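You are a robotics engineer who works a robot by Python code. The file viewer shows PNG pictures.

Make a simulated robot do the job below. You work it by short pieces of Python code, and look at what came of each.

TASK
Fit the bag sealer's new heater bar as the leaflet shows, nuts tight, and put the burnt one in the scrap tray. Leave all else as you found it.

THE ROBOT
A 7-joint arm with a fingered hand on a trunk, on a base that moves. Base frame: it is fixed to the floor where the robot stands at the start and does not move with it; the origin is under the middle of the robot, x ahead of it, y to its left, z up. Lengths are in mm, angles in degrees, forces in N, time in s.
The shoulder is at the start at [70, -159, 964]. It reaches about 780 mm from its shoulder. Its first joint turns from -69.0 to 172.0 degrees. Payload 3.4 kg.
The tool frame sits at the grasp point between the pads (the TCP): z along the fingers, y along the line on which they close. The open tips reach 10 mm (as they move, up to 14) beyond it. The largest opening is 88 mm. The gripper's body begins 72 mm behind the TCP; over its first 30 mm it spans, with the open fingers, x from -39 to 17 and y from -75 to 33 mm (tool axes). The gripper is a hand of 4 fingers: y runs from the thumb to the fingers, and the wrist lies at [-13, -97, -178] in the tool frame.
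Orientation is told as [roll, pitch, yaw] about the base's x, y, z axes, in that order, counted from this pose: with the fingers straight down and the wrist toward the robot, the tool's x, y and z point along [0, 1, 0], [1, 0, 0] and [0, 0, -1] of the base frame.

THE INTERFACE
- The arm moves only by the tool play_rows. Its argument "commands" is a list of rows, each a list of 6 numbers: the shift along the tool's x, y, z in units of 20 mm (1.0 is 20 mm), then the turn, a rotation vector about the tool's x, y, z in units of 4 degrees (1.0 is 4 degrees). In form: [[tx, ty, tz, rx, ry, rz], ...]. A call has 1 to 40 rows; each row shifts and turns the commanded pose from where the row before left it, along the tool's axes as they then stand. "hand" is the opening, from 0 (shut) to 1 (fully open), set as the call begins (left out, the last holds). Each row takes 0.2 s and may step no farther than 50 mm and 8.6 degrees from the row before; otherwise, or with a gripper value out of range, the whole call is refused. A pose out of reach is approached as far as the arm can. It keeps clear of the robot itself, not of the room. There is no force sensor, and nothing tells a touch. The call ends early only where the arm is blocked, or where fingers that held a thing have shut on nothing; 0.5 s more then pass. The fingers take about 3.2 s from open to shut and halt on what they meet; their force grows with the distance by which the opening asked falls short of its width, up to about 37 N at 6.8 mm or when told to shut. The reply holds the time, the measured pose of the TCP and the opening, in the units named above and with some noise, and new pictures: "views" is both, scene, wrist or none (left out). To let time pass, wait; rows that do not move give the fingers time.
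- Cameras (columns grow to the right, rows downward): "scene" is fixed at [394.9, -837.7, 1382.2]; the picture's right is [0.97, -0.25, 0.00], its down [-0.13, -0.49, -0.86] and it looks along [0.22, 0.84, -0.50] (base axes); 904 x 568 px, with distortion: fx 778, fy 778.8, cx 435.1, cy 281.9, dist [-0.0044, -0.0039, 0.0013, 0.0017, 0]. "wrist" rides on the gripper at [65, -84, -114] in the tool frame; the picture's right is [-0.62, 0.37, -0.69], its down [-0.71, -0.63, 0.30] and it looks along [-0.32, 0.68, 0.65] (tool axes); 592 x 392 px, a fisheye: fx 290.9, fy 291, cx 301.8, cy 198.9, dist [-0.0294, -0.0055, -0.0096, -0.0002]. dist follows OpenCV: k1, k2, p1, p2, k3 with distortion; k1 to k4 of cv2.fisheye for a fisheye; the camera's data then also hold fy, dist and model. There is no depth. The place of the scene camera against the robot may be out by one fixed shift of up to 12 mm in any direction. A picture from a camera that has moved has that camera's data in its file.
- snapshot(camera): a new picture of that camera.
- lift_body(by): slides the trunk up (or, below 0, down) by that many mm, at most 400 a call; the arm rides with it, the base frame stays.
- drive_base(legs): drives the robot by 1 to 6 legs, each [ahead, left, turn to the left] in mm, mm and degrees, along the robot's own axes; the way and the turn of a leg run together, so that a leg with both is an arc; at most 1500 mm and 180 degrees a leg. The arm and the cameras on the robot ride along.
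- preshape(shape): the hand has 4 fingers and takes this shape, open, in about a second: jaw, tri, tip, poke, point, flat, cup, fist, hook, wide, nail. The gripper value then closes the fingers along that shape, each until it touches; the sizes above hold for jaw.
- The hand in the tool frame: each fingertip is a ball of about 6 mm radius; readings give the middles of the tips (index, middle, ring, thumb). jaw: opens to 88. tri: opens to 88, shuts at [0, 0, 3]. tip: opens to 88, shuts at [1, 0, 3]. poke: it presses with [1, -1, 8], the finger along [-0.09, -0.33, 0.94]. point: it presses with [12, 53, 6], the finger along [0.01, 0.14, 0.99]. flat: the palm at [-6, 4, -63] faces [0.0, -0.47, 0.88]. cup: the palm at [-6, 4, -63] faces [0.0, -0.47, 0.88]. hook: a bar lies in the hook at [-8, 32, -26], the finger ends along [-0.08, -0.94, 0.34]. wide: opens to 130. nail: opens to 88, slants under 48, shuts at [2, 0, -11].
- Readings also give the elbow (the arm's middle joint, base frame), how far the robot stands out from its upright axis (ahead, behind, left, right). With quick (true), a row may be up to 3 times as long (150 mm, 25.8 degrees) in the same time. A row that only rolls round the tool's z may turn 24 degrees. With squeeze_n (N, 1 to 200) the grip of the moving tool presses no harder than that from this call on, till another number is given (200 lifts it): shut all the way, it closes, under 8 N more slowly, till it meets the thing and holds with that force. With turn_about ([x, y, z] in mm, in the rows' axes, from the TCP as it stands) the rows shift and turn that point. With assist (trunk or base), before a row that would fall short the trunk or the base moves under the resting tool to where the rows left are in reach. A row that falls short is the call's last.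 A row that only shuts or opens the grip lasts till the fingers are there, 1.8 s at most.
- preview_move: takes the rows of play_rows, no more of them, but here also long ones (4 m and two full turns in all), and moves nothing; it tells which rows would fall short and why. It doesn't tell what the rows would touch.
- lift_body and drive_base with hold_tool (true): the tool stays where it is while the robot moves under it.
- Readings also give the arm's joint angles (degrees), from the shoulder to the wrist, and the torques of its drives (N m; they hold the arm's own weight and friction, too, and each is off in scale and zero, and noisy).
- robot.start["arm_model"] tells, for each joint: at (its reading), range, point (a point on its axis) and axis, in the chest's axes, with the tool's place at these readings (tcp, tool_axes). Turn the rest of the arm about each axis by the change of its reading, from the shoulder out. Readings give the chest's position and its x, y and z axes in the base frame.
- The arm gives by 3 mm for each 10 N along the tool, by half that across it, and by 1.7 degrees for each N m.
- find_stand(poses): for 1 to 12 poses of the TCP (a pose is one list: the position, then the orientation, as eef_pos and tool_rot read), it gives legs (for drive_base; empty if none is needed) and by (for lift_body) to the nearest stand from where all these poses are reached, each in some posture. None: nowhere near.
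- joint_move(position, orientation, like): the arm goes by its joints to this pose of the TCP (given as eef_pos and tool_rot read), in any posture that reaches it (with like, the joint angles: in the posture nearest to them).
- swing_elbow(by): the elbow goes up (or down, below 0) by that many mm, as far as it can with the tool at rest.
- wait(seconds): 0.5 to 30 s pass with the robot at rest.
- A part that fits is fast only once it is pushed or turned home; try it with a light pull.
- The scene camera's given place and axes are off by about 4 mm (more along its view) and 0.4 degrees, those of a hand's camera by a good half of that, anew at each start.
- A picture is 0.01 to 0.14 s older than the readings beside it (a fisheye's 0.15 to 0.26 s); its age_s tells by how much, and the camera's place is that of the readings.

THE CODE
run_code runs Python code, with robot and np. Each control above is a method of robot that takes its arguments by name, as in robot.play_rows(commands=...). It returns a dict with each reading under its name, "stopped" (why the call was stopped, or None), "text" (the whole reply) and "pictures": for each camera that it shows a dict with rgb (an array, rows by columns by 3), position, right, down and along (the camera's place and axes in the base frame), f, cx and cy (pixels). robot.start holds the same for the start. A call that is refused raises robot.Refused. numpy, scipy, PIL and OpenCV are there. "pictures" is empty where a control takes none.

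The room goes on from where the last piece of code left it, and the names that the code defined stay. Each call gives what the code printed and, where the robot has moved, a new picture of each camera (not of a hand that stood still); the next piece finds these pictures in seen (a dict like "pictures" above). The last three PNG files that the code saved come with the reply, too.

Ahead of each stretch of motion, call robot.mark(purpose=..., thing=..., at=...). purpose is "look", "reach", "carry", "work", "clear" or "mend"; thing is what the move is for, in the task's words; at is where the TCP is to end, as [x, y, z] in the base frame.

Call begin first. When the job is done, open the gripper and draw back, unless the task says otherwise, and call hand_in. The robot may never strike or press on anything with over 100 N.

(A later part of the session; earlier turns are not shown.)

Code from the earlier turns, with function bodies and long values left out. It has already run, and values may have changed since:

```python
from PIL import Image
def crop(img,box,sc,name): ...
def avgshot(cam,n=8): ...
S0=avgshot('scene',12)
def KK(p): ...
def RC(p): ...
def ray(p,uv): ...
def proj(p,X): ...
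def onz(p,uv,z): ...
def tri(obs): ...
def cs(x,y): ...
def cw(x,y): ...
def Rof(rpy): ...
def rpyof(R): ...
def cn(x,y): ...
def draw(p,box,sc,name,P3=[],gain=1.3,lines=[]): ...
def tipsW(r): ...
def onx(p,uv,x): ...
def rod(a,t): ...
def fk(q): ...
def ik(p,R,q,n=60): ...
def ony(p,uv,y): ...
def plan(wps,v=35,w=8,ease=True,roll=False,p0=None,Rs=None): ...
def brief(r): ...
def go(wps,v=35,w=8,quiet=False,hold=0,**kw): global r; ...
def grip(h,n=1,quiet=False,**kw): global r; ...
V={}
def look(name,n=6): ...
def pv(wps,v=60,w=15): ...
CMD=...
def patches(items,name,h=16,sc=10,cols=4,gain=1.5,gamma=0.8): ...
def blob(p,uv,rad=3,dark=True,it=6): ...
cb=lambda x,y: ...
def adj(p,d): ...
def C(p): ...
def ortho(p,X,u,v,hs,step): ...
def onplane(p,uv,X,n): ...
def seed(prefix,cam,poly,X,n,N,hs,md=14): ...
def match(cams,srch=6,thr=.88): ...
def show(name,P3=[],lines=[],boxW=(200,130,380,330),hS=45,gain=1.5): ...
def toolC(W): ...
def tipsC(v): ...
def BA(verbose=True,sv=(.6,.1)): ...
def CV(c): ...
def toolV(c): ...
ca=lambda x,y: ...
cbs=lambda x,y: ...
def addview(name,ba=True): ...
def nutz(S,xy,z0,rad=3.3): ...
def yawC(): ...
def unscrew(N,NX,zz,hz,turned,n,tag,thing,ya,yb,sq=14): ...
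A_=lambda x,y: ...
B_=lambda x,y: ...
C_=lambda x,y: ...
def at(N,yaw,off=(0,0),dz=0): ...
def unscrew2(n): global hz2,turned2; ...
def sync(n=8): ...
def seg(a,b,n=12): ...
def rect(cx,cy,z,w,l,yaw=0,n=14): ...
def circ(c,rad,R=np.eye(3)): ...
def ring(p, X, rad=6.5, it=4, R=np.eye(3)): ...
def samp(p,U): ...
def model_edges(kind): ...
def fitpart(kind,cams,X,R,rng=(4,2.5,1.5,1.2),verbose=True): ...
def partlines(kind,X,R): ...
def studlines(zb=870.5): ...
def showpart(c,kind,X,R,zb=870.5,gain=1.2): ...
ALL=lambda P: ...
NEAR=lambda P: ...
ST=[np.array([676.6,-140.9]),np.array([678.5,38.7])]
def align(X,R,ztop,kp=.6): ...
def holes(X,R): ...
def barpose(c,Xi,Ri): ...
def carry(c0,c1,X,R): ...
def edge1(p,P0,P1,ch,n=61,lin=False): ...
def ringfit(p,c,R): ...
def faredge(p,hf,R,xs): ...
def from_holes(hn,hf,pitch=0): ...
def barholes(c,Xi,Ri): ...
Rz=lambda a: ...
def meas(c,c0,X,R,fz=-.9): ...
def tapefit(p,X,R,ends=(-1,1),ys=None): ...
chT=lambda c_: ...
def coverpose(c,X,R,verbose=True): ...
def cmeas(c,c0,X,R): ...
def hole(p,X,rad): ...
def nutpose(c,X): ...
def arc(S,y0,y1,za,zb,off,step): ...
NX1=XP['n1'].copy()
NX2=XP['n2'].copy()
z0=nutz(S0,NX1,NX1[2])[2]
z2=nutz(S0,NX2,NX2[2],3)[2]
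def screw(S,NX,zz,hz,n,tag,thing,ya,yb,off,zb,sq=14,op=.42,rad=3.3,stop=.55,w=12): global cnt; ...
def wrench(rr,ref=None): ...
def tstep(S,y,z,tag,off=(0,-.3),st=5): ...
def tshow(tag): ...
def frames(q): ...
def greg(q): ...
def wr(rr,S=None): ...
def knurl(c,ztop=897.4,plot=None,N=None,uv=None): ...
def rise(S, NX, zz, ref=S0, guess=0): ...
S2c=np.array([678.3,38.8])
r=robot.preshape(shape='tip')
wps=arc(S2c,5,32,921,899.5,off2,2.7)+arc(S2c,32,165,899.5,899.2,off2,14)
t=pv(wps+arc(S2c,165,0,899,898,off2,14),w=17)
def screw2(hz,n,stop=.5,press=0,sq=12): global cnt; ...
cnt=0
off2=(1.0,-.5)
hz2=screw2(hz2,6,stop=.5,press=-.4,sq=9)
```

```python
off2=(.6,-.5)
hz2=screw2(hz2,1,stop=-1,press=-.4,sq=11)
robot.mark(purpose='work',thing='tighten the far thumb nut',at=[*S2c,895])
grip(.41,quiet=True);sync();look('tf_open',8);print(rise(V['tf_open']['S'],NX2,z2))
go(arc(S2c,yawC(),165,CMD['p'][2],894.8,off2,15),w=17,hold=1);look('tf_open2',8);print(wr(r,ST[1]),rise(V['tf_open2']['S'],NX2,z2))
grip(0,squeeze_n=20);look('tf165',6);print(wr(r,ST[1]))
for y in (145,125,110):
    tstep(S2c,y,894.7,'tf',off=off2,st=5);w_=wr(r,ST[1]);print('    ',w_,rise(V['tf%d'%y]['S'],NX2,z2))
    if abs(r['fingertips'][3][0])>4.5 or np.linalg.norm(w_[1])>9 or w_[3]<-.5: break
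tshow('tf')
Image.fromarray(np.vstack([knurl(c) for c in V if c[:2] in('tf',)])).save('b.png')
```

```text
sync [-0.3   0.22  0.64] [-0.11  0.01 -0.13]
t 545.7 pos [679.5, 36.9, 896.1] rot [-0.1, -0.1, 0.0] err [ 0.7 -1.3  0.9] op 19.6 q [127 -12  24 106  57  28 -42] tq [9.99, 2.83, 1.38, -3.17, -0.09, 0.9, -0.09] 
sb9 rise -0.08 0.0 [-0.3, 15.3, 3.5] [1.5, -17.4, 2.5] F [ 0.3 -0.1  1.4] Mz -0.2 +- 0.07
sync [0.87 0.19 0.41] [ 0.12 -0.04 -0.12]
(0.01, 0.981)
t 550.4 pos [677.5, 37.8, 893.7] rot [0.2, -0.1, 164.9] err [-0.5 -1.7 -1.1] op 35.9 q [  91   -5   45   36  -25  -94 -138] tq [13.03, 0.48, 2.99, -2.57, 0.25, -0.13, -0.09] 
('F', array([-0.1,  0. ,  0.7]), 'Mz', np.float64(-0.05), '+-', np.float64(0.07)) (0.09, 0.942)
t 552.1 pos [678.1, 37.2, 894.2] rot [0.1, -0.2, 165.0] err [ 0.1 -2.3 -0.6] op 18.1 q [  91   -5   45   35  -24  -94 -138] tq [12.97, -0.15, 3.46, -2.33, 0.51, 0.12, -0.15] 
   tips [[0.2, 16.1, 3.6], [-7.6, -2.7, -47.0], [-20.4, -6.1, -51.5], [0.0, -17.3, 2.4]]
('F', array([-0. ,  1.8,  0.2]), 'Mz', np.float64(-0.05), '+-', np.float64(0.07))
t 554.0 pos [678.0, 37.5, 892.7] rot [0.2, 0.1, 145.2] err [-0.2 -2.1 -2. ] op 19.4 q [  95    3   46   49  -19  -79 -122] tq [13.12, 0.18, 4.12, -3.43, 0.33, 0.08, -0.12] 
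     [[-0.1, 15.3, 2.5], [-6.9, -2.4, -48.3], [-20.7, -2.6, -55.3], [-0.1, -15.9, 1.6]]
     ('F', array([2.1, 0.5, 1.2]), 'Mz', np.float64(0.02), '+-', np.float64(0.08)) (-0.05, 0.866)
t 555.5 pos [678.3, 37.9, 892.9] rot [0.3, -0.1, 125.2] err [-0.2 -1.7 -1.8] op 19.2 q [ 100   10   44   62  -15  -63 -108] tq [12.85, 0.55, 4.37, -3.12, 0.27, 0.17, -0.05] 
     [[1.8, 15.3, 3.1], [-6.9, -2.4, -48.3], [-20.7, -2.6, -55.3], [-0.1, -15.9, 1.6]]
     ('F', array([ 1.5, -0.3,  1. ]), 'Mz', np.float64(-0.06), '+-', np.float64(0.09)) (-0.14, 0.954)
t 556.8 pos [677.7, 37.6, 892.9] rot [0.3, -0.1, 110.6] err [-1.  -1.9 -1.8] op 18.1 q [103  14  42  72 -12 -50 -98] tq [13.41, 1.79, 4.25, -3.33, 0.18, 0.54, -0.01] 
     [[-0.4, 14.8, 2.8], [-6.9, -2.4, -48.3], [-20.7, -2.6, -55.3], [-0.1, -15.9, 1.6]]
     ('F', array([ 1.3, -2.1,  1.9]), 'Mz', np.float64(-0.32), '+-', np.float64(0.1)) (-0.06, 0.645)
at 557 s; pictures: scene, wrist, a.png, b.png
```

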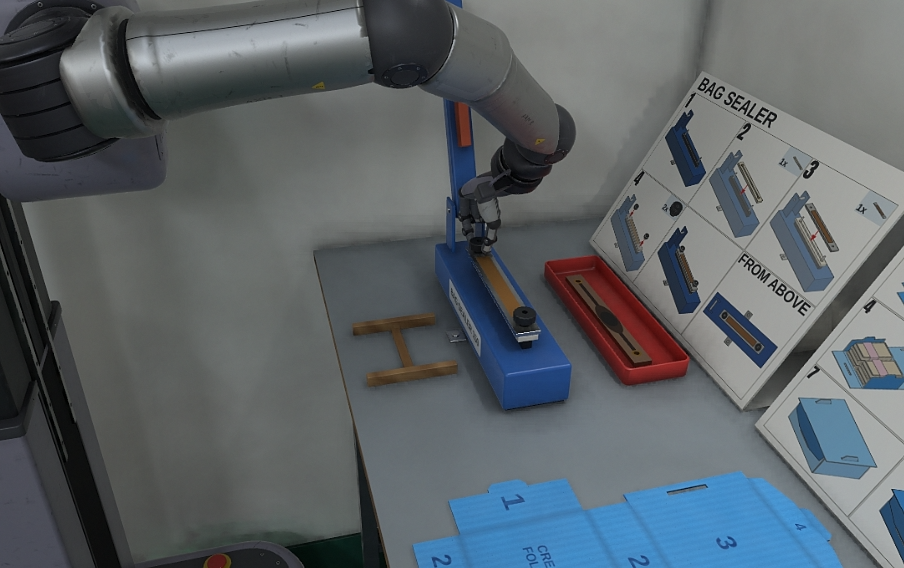

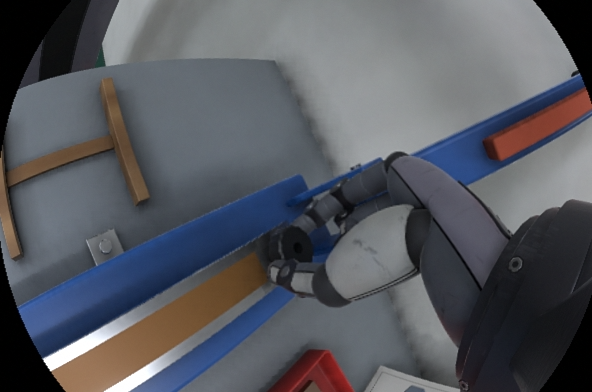

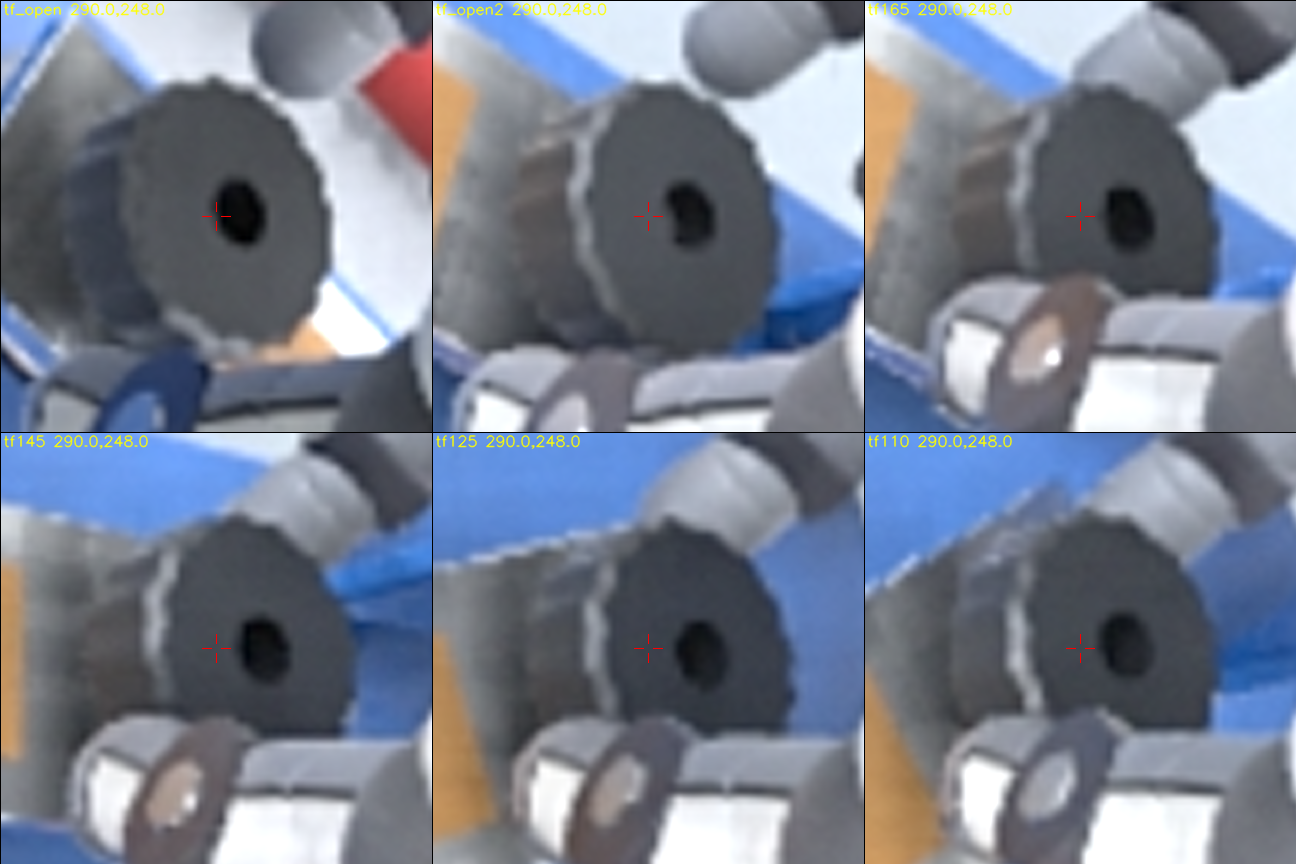

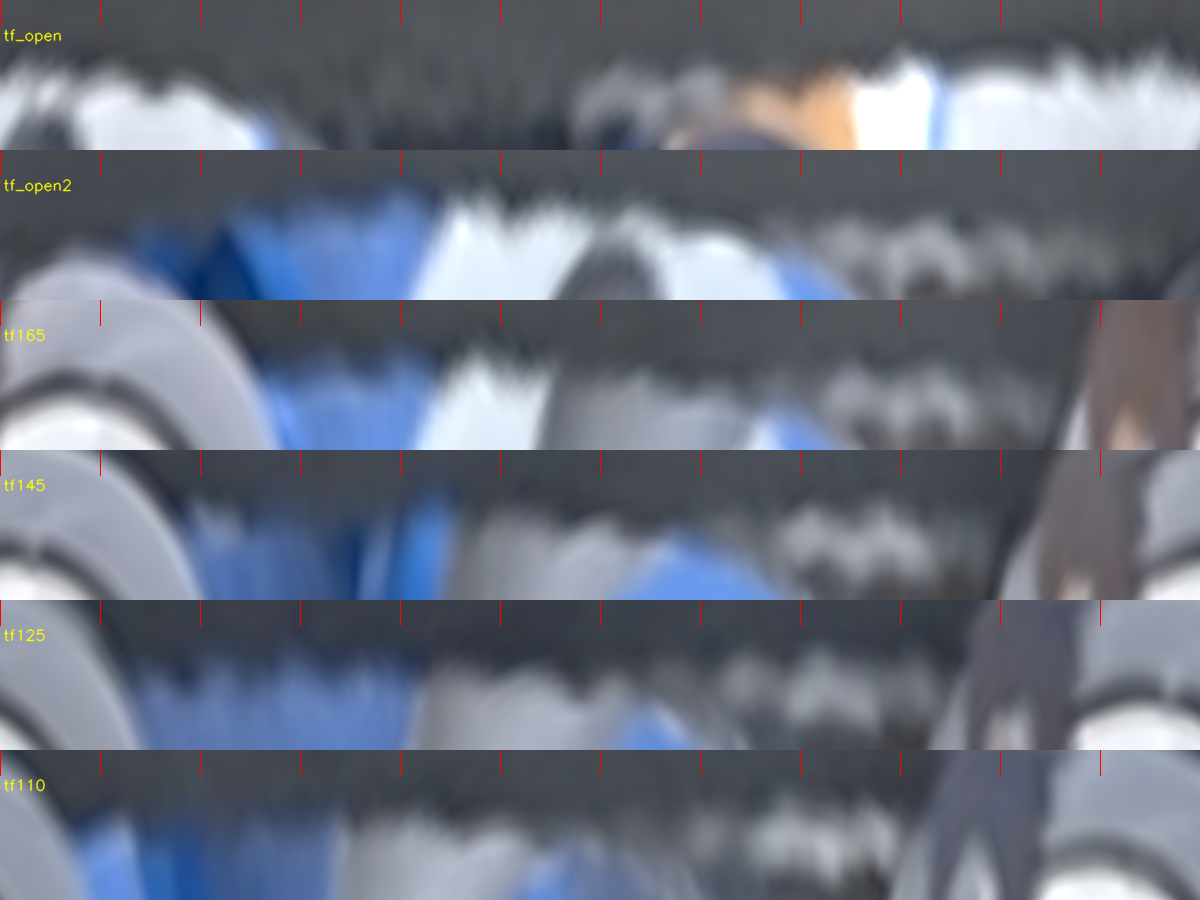

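```python
for y in (98,86,75):
    tstep(S2c,y,895.2,'tf',off=off2,st=4);w_=wr(r,ST[1]);print('    ',w_)
    if abs(r['fingertips'][3][0])>4.5 or np.linalg.norm(w_[1])>9 or w_[3]<-.6: break
tshow('tf')
Image.fromarray(np.vstack([knurl(c) for c in V if c[:2] in('tf',)][3:])).save('b.png')
```

```text
t 557.9 pos [677.5, 37.8, 892.9] rot [0.2, -0.1, 98.5] err [-1.3 -1.6 -2.3] op 18.1 q [106  16  40  80 -10 -39 -90] tq [13.22, 1.89, 4.04, -3.52, 0.17, 0.71, 0.01] 
     [[-0.4, 14.8, 2.8], [-6.9, -2.4, -48.3], [-20.7, -2.6, -55.3], [-0.4, -16.6, 1.5]]
     ('F', array([ 1.4, -2.8,  2. ]), 'Mz', np.float64(-0.39), '+-', np.float64(0.09))
t 559.3 pos [677.1, 37.9, 893.4] rot [0.2, -0.2, 86.4] err [-1.8 -1.4 -1.8] op 18.0 q [109  17  37  86  -8 -28 -82] tq [12.8, 1.87, 4.01, -3.25, 0.22, 0.76, 0.01] 
     [[-0.4, 14.8, 2.8], [-6.9, -2.4, -48.3], [-20.7, -2.6, -55.3], [-1.5, -16.3, 2.0]]
     ('F', array([ 0.6, -3. ,  2.2]), 'Mz', np.float64(-0.42), '+-', np.float64(0.09))
t 560.4 pos [677.8, 39.3, 896.0] rot [0.1, -0.2, 75.6] err [-1.2  0.2  0.8] op 18.1 q [112  17  34  92  -5 -17 -75] tq [12.18, 0.92, 4.27, -4.01, 0.15, 0.87, 0.03] 
     [[0.8, 17.0, 2.3], [-6.9, -2.4, -48.3], [-20.7, -2.6, -55.3], [-1.6, -15.7, 2.4]]
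     ('F', array([ 3.2, -0.9,  1.3]), 'Mz', np.float64(-0.21), '+-', np.float64(0.09))
at 560 s; pictures: scene, wrist, a.png, b.png
```

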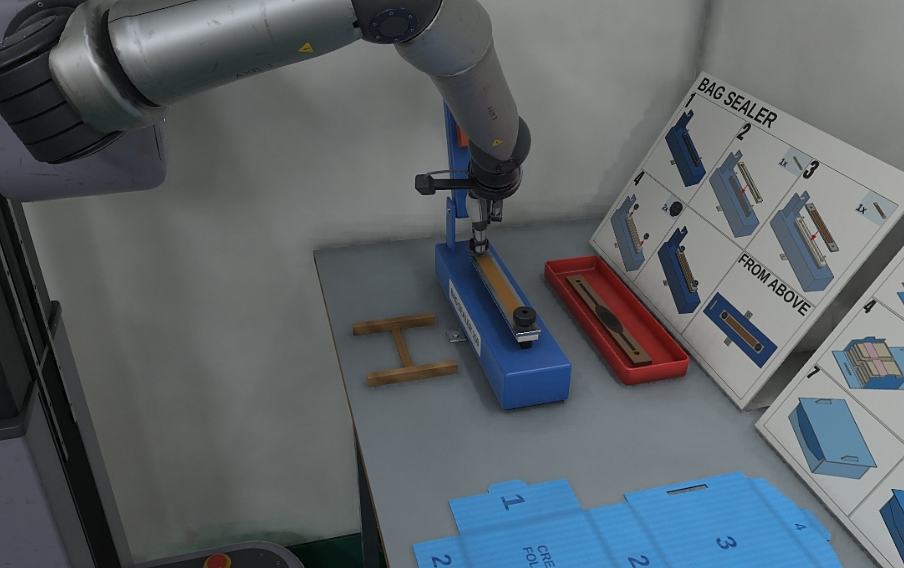

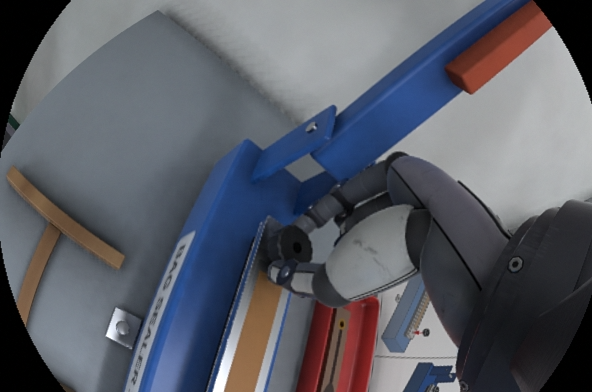

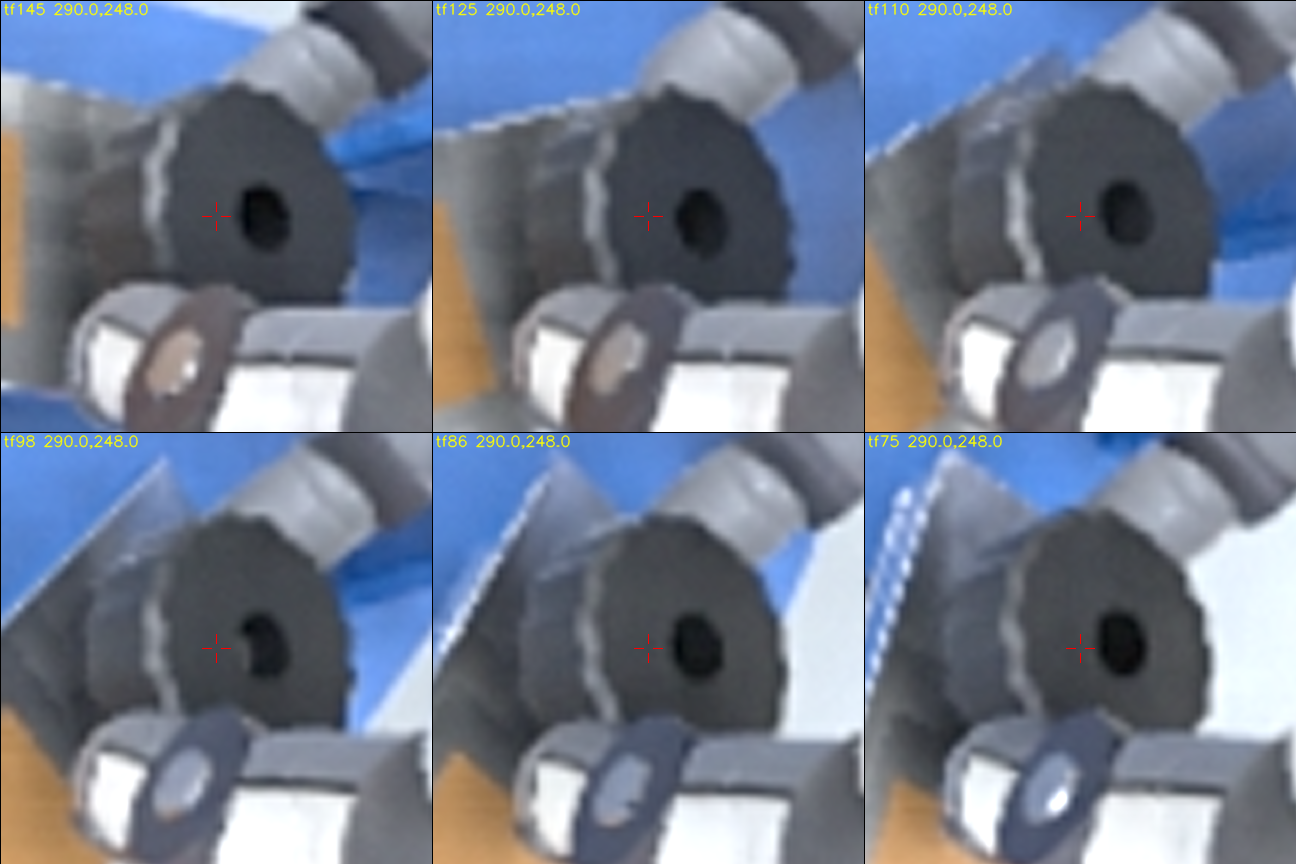

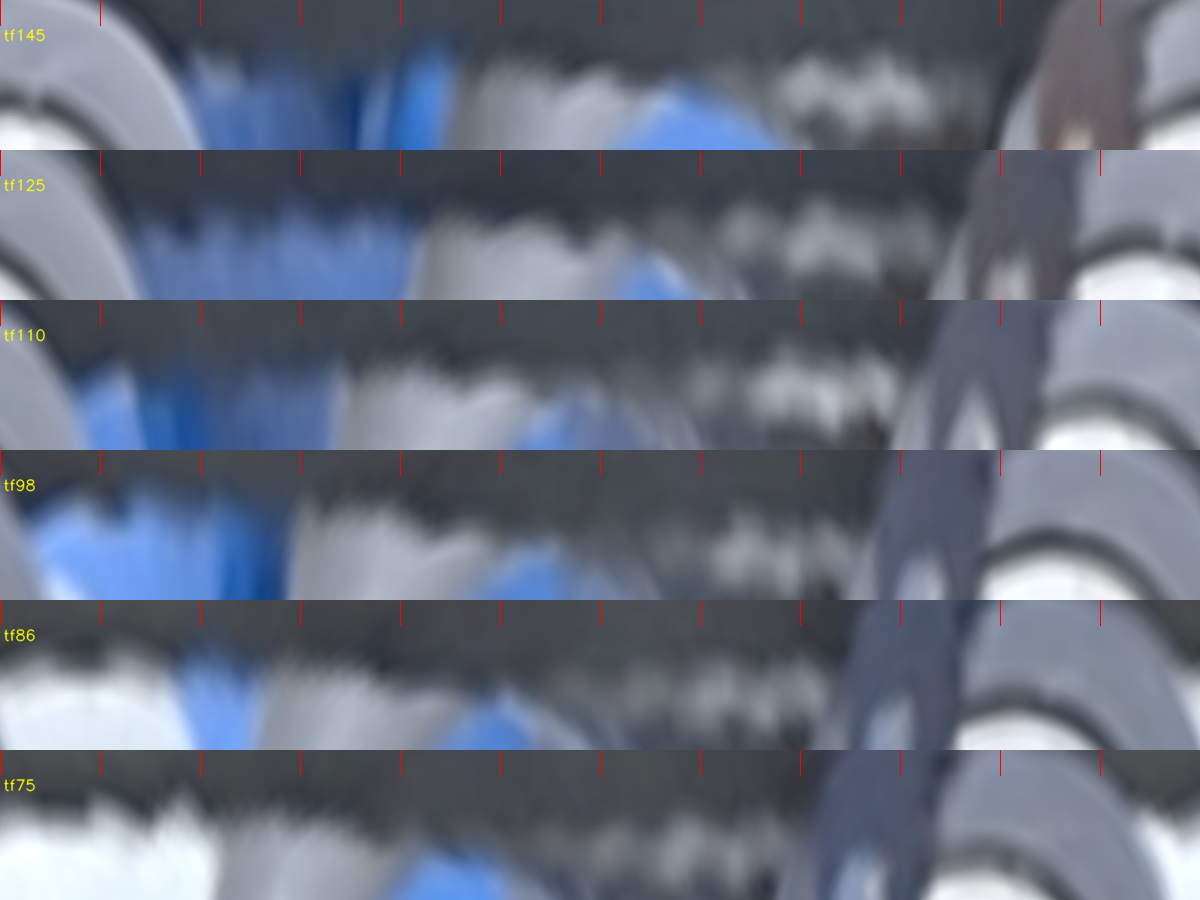

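```python
robot.mark(purpose='work',thing='tighten the far thumb nut',at=[*S2c,895])
grip(.39,quiet=True);sync();look('tg_open',8)
go(arc(S2c+[0,.5],yawC(),165,CMD['p'][2],895.5,off2,15),w=17,hold=1);look('tg_open2',8);print(wr(r,ST[1]),rise(V['tg_open2']['S'],NX2,z2))
grip(0,squeeze_n=22);look('tg165',6);print(wr(r,ST[1]))
for y in (155,145,135,125):
    tstep(S2c+[0,.5],y,895.5,'tg',off=off2,st=5);w_=wr(r,ST[1]);print('    ',w_)
    if abs(r['fingertips'][3][0])>5 or np.linalg.norm(w_[1])>9 or w_[3]<-.6: break
tshow('tg')
Image.fromarray(np.vstack([knurl(c) for c in ['tf75']+[c for c in V if c[:2] in('tg',)]])).save('b.png')
```

```text
sync [-0.09 -0.24 -0.46] [0.01 0.05 0.02]
t 565.0 pos [678.2, 40.3, 896.3] rot [0.1, -0.2, 165.1] err [0.2 0.3 0.8] op 33.8 q [  91   -5   46   35  -25  -94 -138] tq [12.14, -0.42, 2.95, -3.1, 0.21, -0.28, -0.14] 
('F', array([0.6, 0. , 0.1]), 'Mz', np.float64(0.06), '+-', np.float64(0.07)) (0.07, 0.959)
t 566.5 pos [678.1, 41.2, 895.4] rot [0.0, -0.2, 165.1] err [ 0.1  1.2 -0.1] op 19.4 q [  91   -6   46   35  -25  -94 -138] tq [12.45, 0.74, 2.25, -2.77, -0.17, -0.59, -0.01] 
   tips [[0.1, 13.5, 3.4], [-6.5, -2.7, -44.5], [-21.4, -4.8, -50.5], [0.0, -17.7, 1.7]]
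('F', array([-0.6, -2.3,  0.6]), 'Mz', np.float64(0.02), '+-', np.float64(0.07))
t 567.5 pos [678.3, 40.7, 895.3] rot [0.1, -0.3, 155.3] err [ 0.2  0.6 -0.2] op 17.8 q [  92   -2   47   41  -22  -88 -130] tq [13.44, 1.67, 2.92, -2.88, -0.06, -0.01, 0.0] 
     [[0.1, 13.5, 3.4], [-6.1, -2.1, -49.6], [-21.9, -4.2, -55.3], [-2.2, -17.3, 1.3]]
     ('F', array([ 0.7, -1.6,  0.7]), 'Mz', np.float64(-0.15), '+-', np.float64(0.08))
t 568.4 pos [679.4, 40.2, 895.7] rot [0.0, 0.0, 145.3] err [1.2 0.1 0.2] op 17.8 q [  95    3   47   49  -20  -80 -122] tq [12.73, 2.01, 2.6, -2.81, -0.19, 0.0, 0.07] 
     [[2.5, 14.1, 1.8], [-6.1, -2.1, -49.6], [-21.9, -4.2, -55.3], [-5.2, -16.6, 2.4]]
     ('F', array([ 0.3, -2.9, -0.5]), 'Mz', np.float64(-0.26), '+-', np.float64(0.08))
at 568 s; pictures: scene, wrist, a.png, b.png
```

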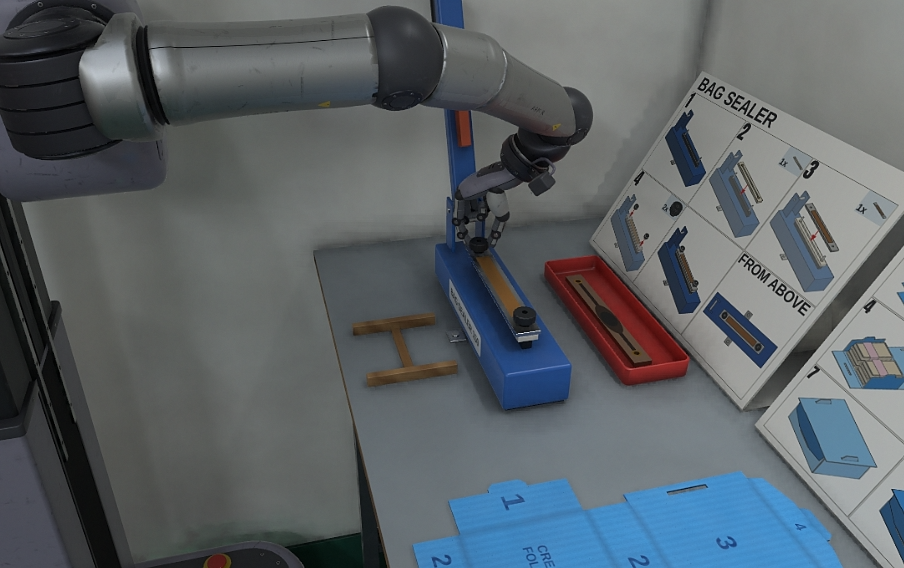

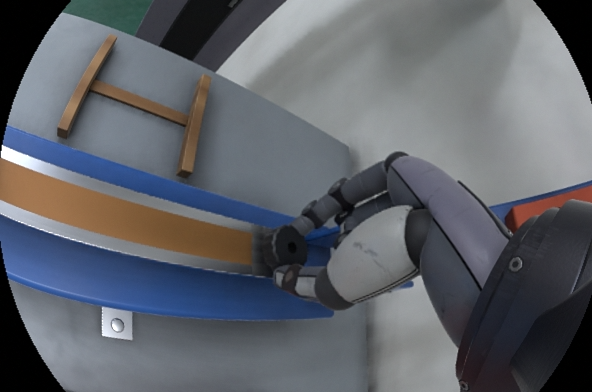

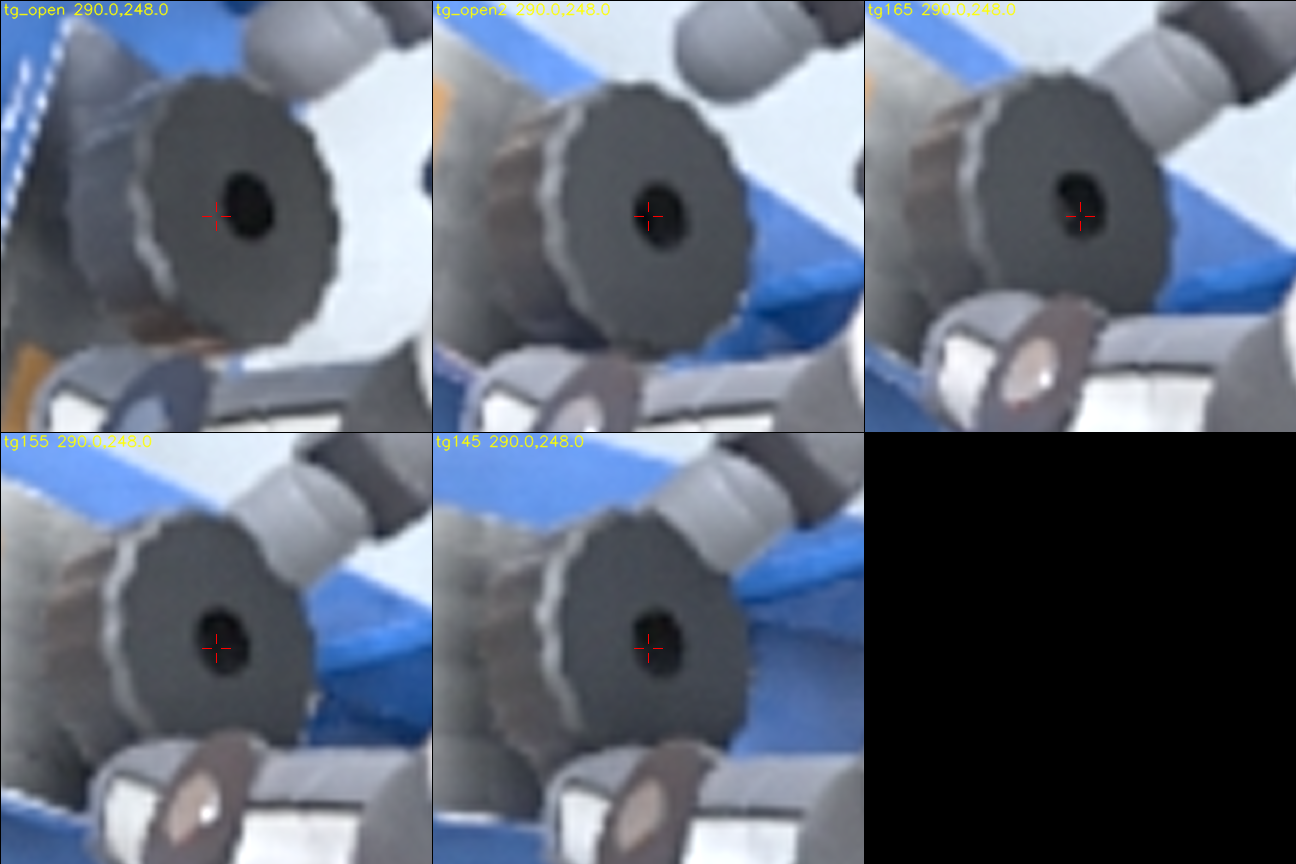

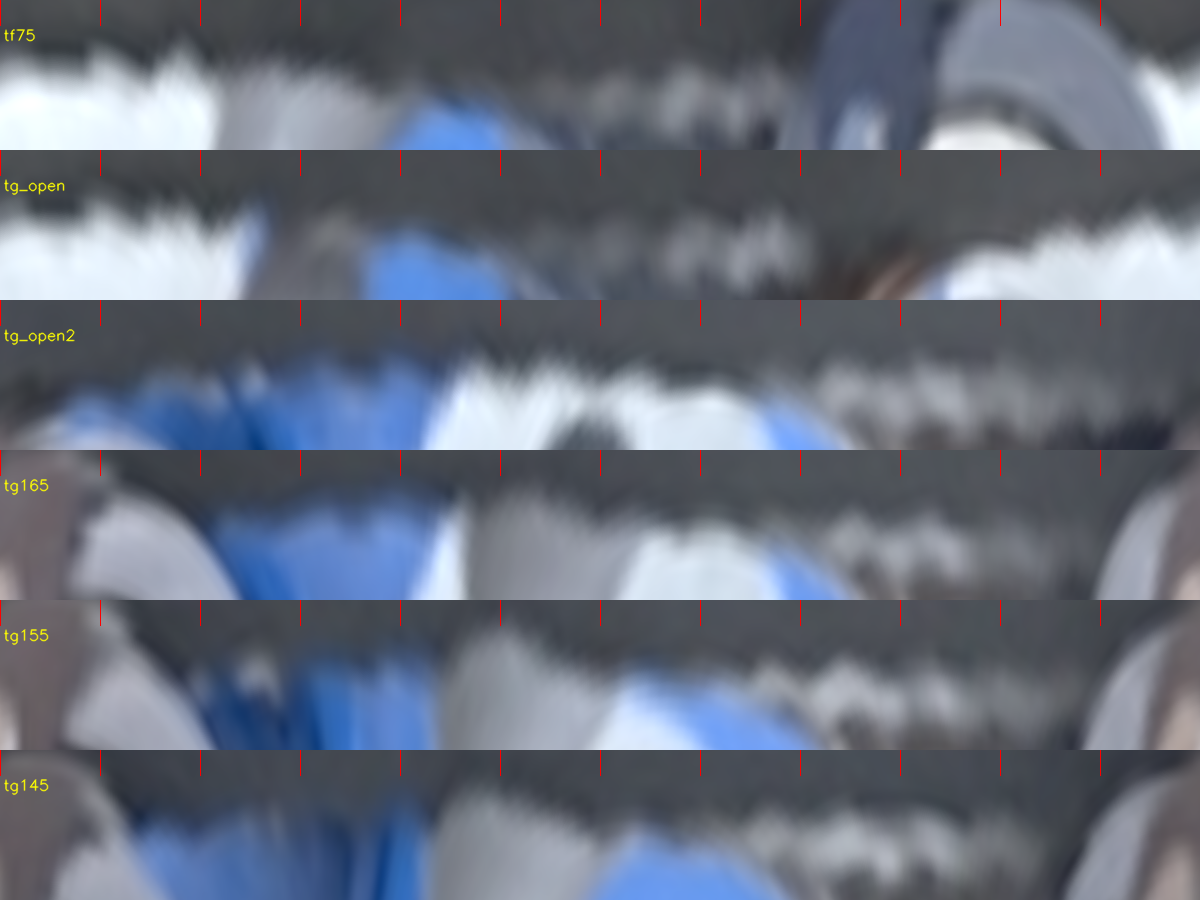

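```python
for y in (139,132,125):
    tstep(S2c+[0,.3],y,895.5,'tg',off=off2,st=1.8);w_=wr(r,ST[1]);print('    ',w_)
    if abs(r['fingertips'][3][0])>6.5 or np.linalg.norm(w_[1])>9 or w_[3]<-.55: break
tshow('tg')
Image.fromarray(np.vstack([knurl(c) for c in V if c[:2] in('tg',)][2:])).save('b.png')
```

```text
t 569.8 pos [682.3, 45.0, 895.5] rot [-0.4, -0.2, 139.2] err [4.  5.1 0. ] op 17.2 q [  96    5   47   52  -18  -75 -118] tq [10.2, 2.78, 0.78, -0.22, -0.52, -2.09, 0.42] 
     [[-0.3, 12.3, 3.0], [-6.1, -2.1, -49.6], [-21.9, -4.2, -55.3], [-0.1, -14.9, 1.9]]
     ('F', array([-8.9, -9. , -0. ]), 'Mz', np.float64(-0.25), '+-', np.float64(0.08))
at 570 s; pictures: scene, wrist, a.png, b.png
```

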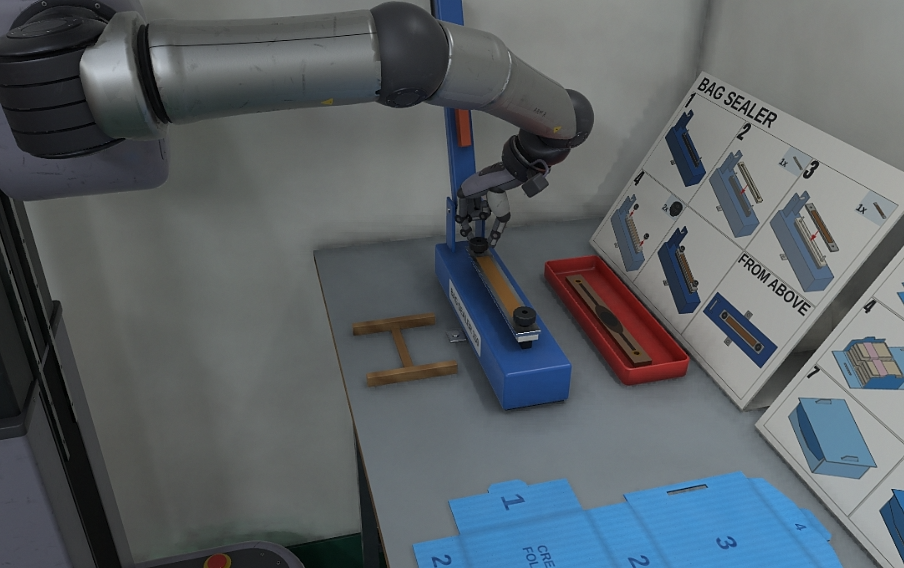

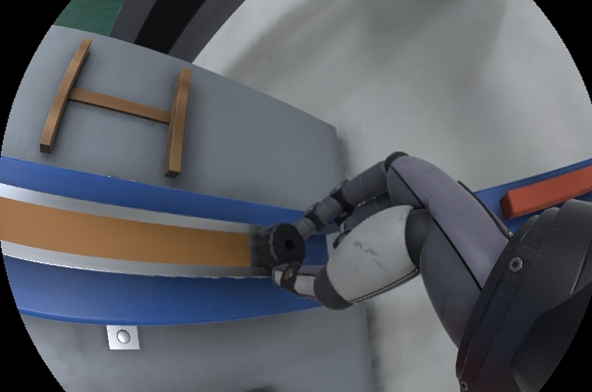

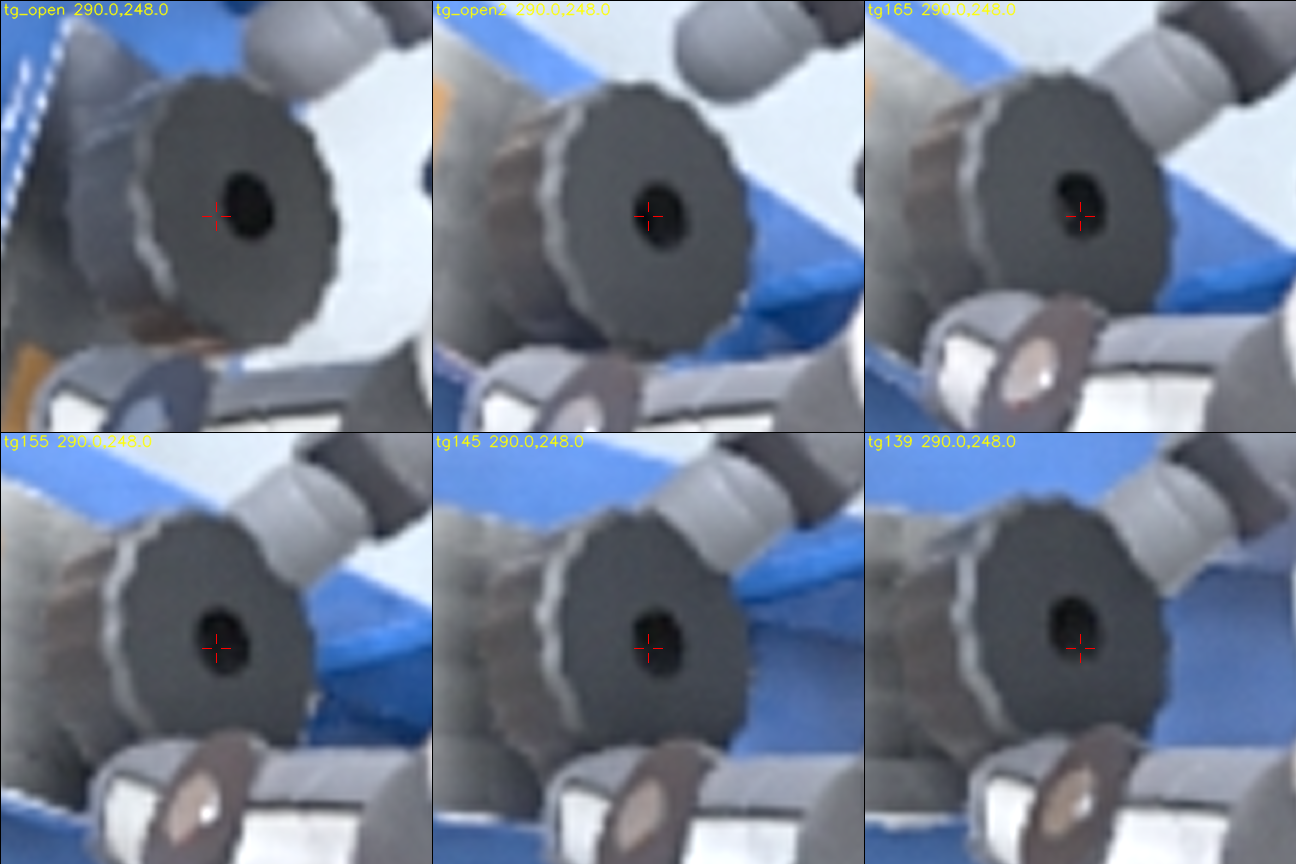

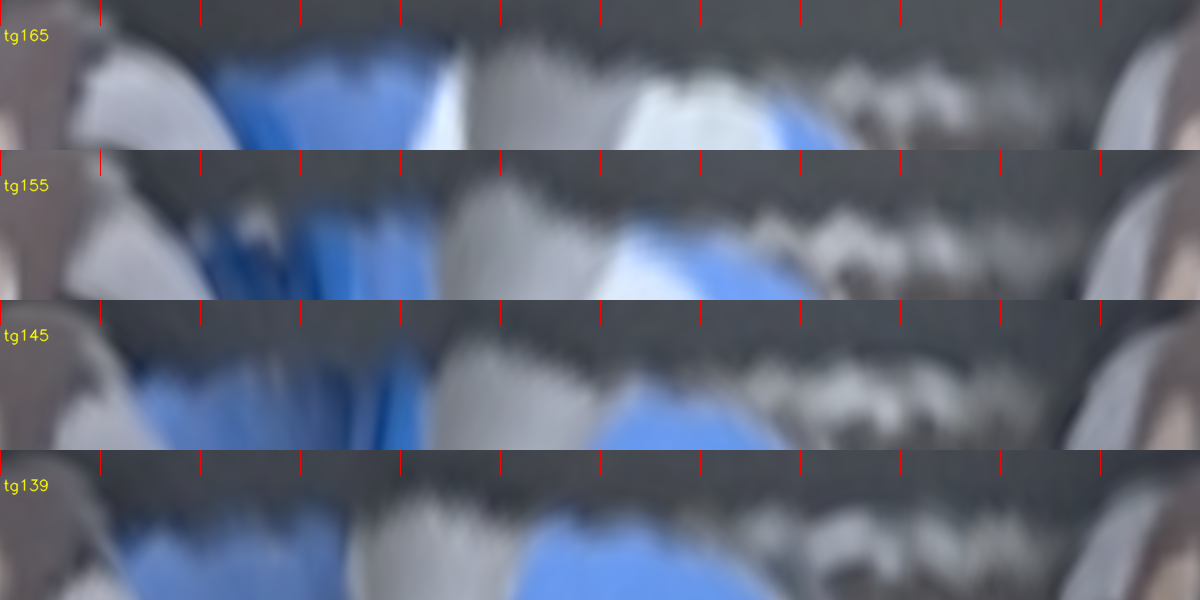

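```python
print(r['text'] if 'text' in r else r)
print(CMD['p'], yawC())
```

```text
clock: 569.8
eef_pos: [682.3, 45.0, 895.5]
tool_rot: [-0.4, -0.2, 139.2]
opening: 17.2
shape: tip
fingertips: [[-0.3, 12.3, 3.0], [-6.1, -2.1, -49.6], [-21.9, -4.2, -55.3], [-0.1, -14.9, 1.9]]
joint angles: [96.0, 4.9, 46.7, 52.4, -18.3, -74.8, -117.6]
joint torques: [10.2, 2.78, 0.78, -0.22, -0.52, -2.09, 0.42]
elbow: [531.0, -151.4, 1198.9]
joints allow a turn about the tool's z of: [130.0, -60.0]
trunk travel left (down, up): [-811.0, 29.0]
robot x, y, heading: [182.5, 14.8, -0.2]
stands out: [637.0, 234.0, 247.0, 248.0]
chest position: [185.2, 14.9, 1188.8]
chest axes: [[1.0, -0.0027, -0.0033], [0.0027, 1.0, -0.0017], [0.0033, 0.0017, 1.0]]
[678.32  39.88 895.5 ] 139.0
at 570 s; pictures: none, as the robot has not moved
```

```python
robot.mark(purpose='clear',thing='far thumb nut',at=[590,-170,1000])
grip(0.41,n=3)
sync()
print(CMD['p'],yawC())
p0=CMD['p'].copy()
wps=[(p0+[0,-2,28],139),((660,-20,945),120),((590,-170,1000),80)]
print(pv(wps))
```

```text
t 571.3 pos [679.9, 38.4, 895.0] rot [0.0, -0.2, 139.0] err [ 1.6 -1.5 -0.5] op 35.8 q [  96    5   46   53  -18  -75 -117] tq [12.43, -0.18, 3.96, -2.25, 0.33, -0.08, -0.1] 
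   tips [[-0.2, 23.7, 3.3], [-5.8, -4.1, -39.8], [-20.8, -6.1, -47.9], [0.4, -24.9, 1.9]]
sync [ 0.35 -0.08 -0.01] [-0.11  0.04  0.05]
[678.67  39.8  895.49] 139.0
(6, 'every row is in reach')
at 571 s; pictures: scene, wrist
```

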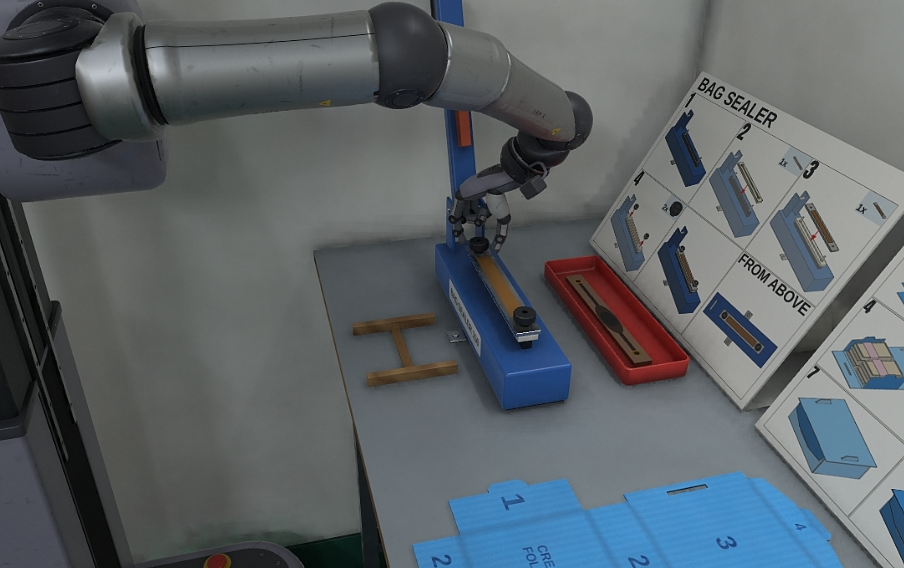

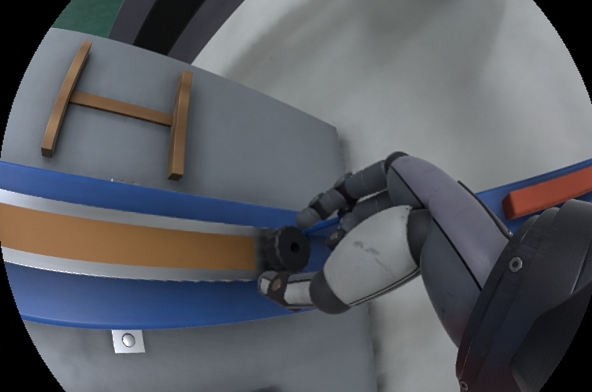

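```python
robot.mark(purpose='clear',thing='far thumb nut',at=[590,-170,1000])
go([(p0+[0,-2,28],139),((660,-20,945),122)],v=25,w=8)
if not r['stopped']:
    go([((590,-170,1000),80)],v=35,w=8,hand=1.0,squeeze_n=200)
look('end')
print('near',rise(V['end']['S'],NX1,z0),'far',rise(V['end']['S'],NX2,z2))
draw(V['end']['S'],(330,180,720,430),3,'end_now.png')
draw(S0,(330,180,720,430),3,'end_start.png')
draw(V['end']['S'],(580,60,904,420),3,'end_leaflet.png')
```

```text
t 573.1 pos [658.6, -18.6, 944.9] rot [-0.1, -0.2, 122.0] err [-1.4  1.4 -0.1] op 36.2 q [ 111   23   42   80  -16  -61 -105] tq [11.57, 0.13, 4.73, -2.46, 0.3, -0.08, -0.13] 
t 575.0 pos [591.0, -169.5, 1001.2] rot [0.2, -0.2, 79.8] err [1.  0.5 1.2] op 83.7 q [152  55  10 115 -24 -42 -79] tq [6.79, -6.35, 4.78, -1.73, 0.25, 0.09, -0.06] 
near (-0.01, 0.998) far (0.0, 0.997)
at 575 s; pictures: scene, wrist, end_now.png, end_start.png, end_leaflet.png
```

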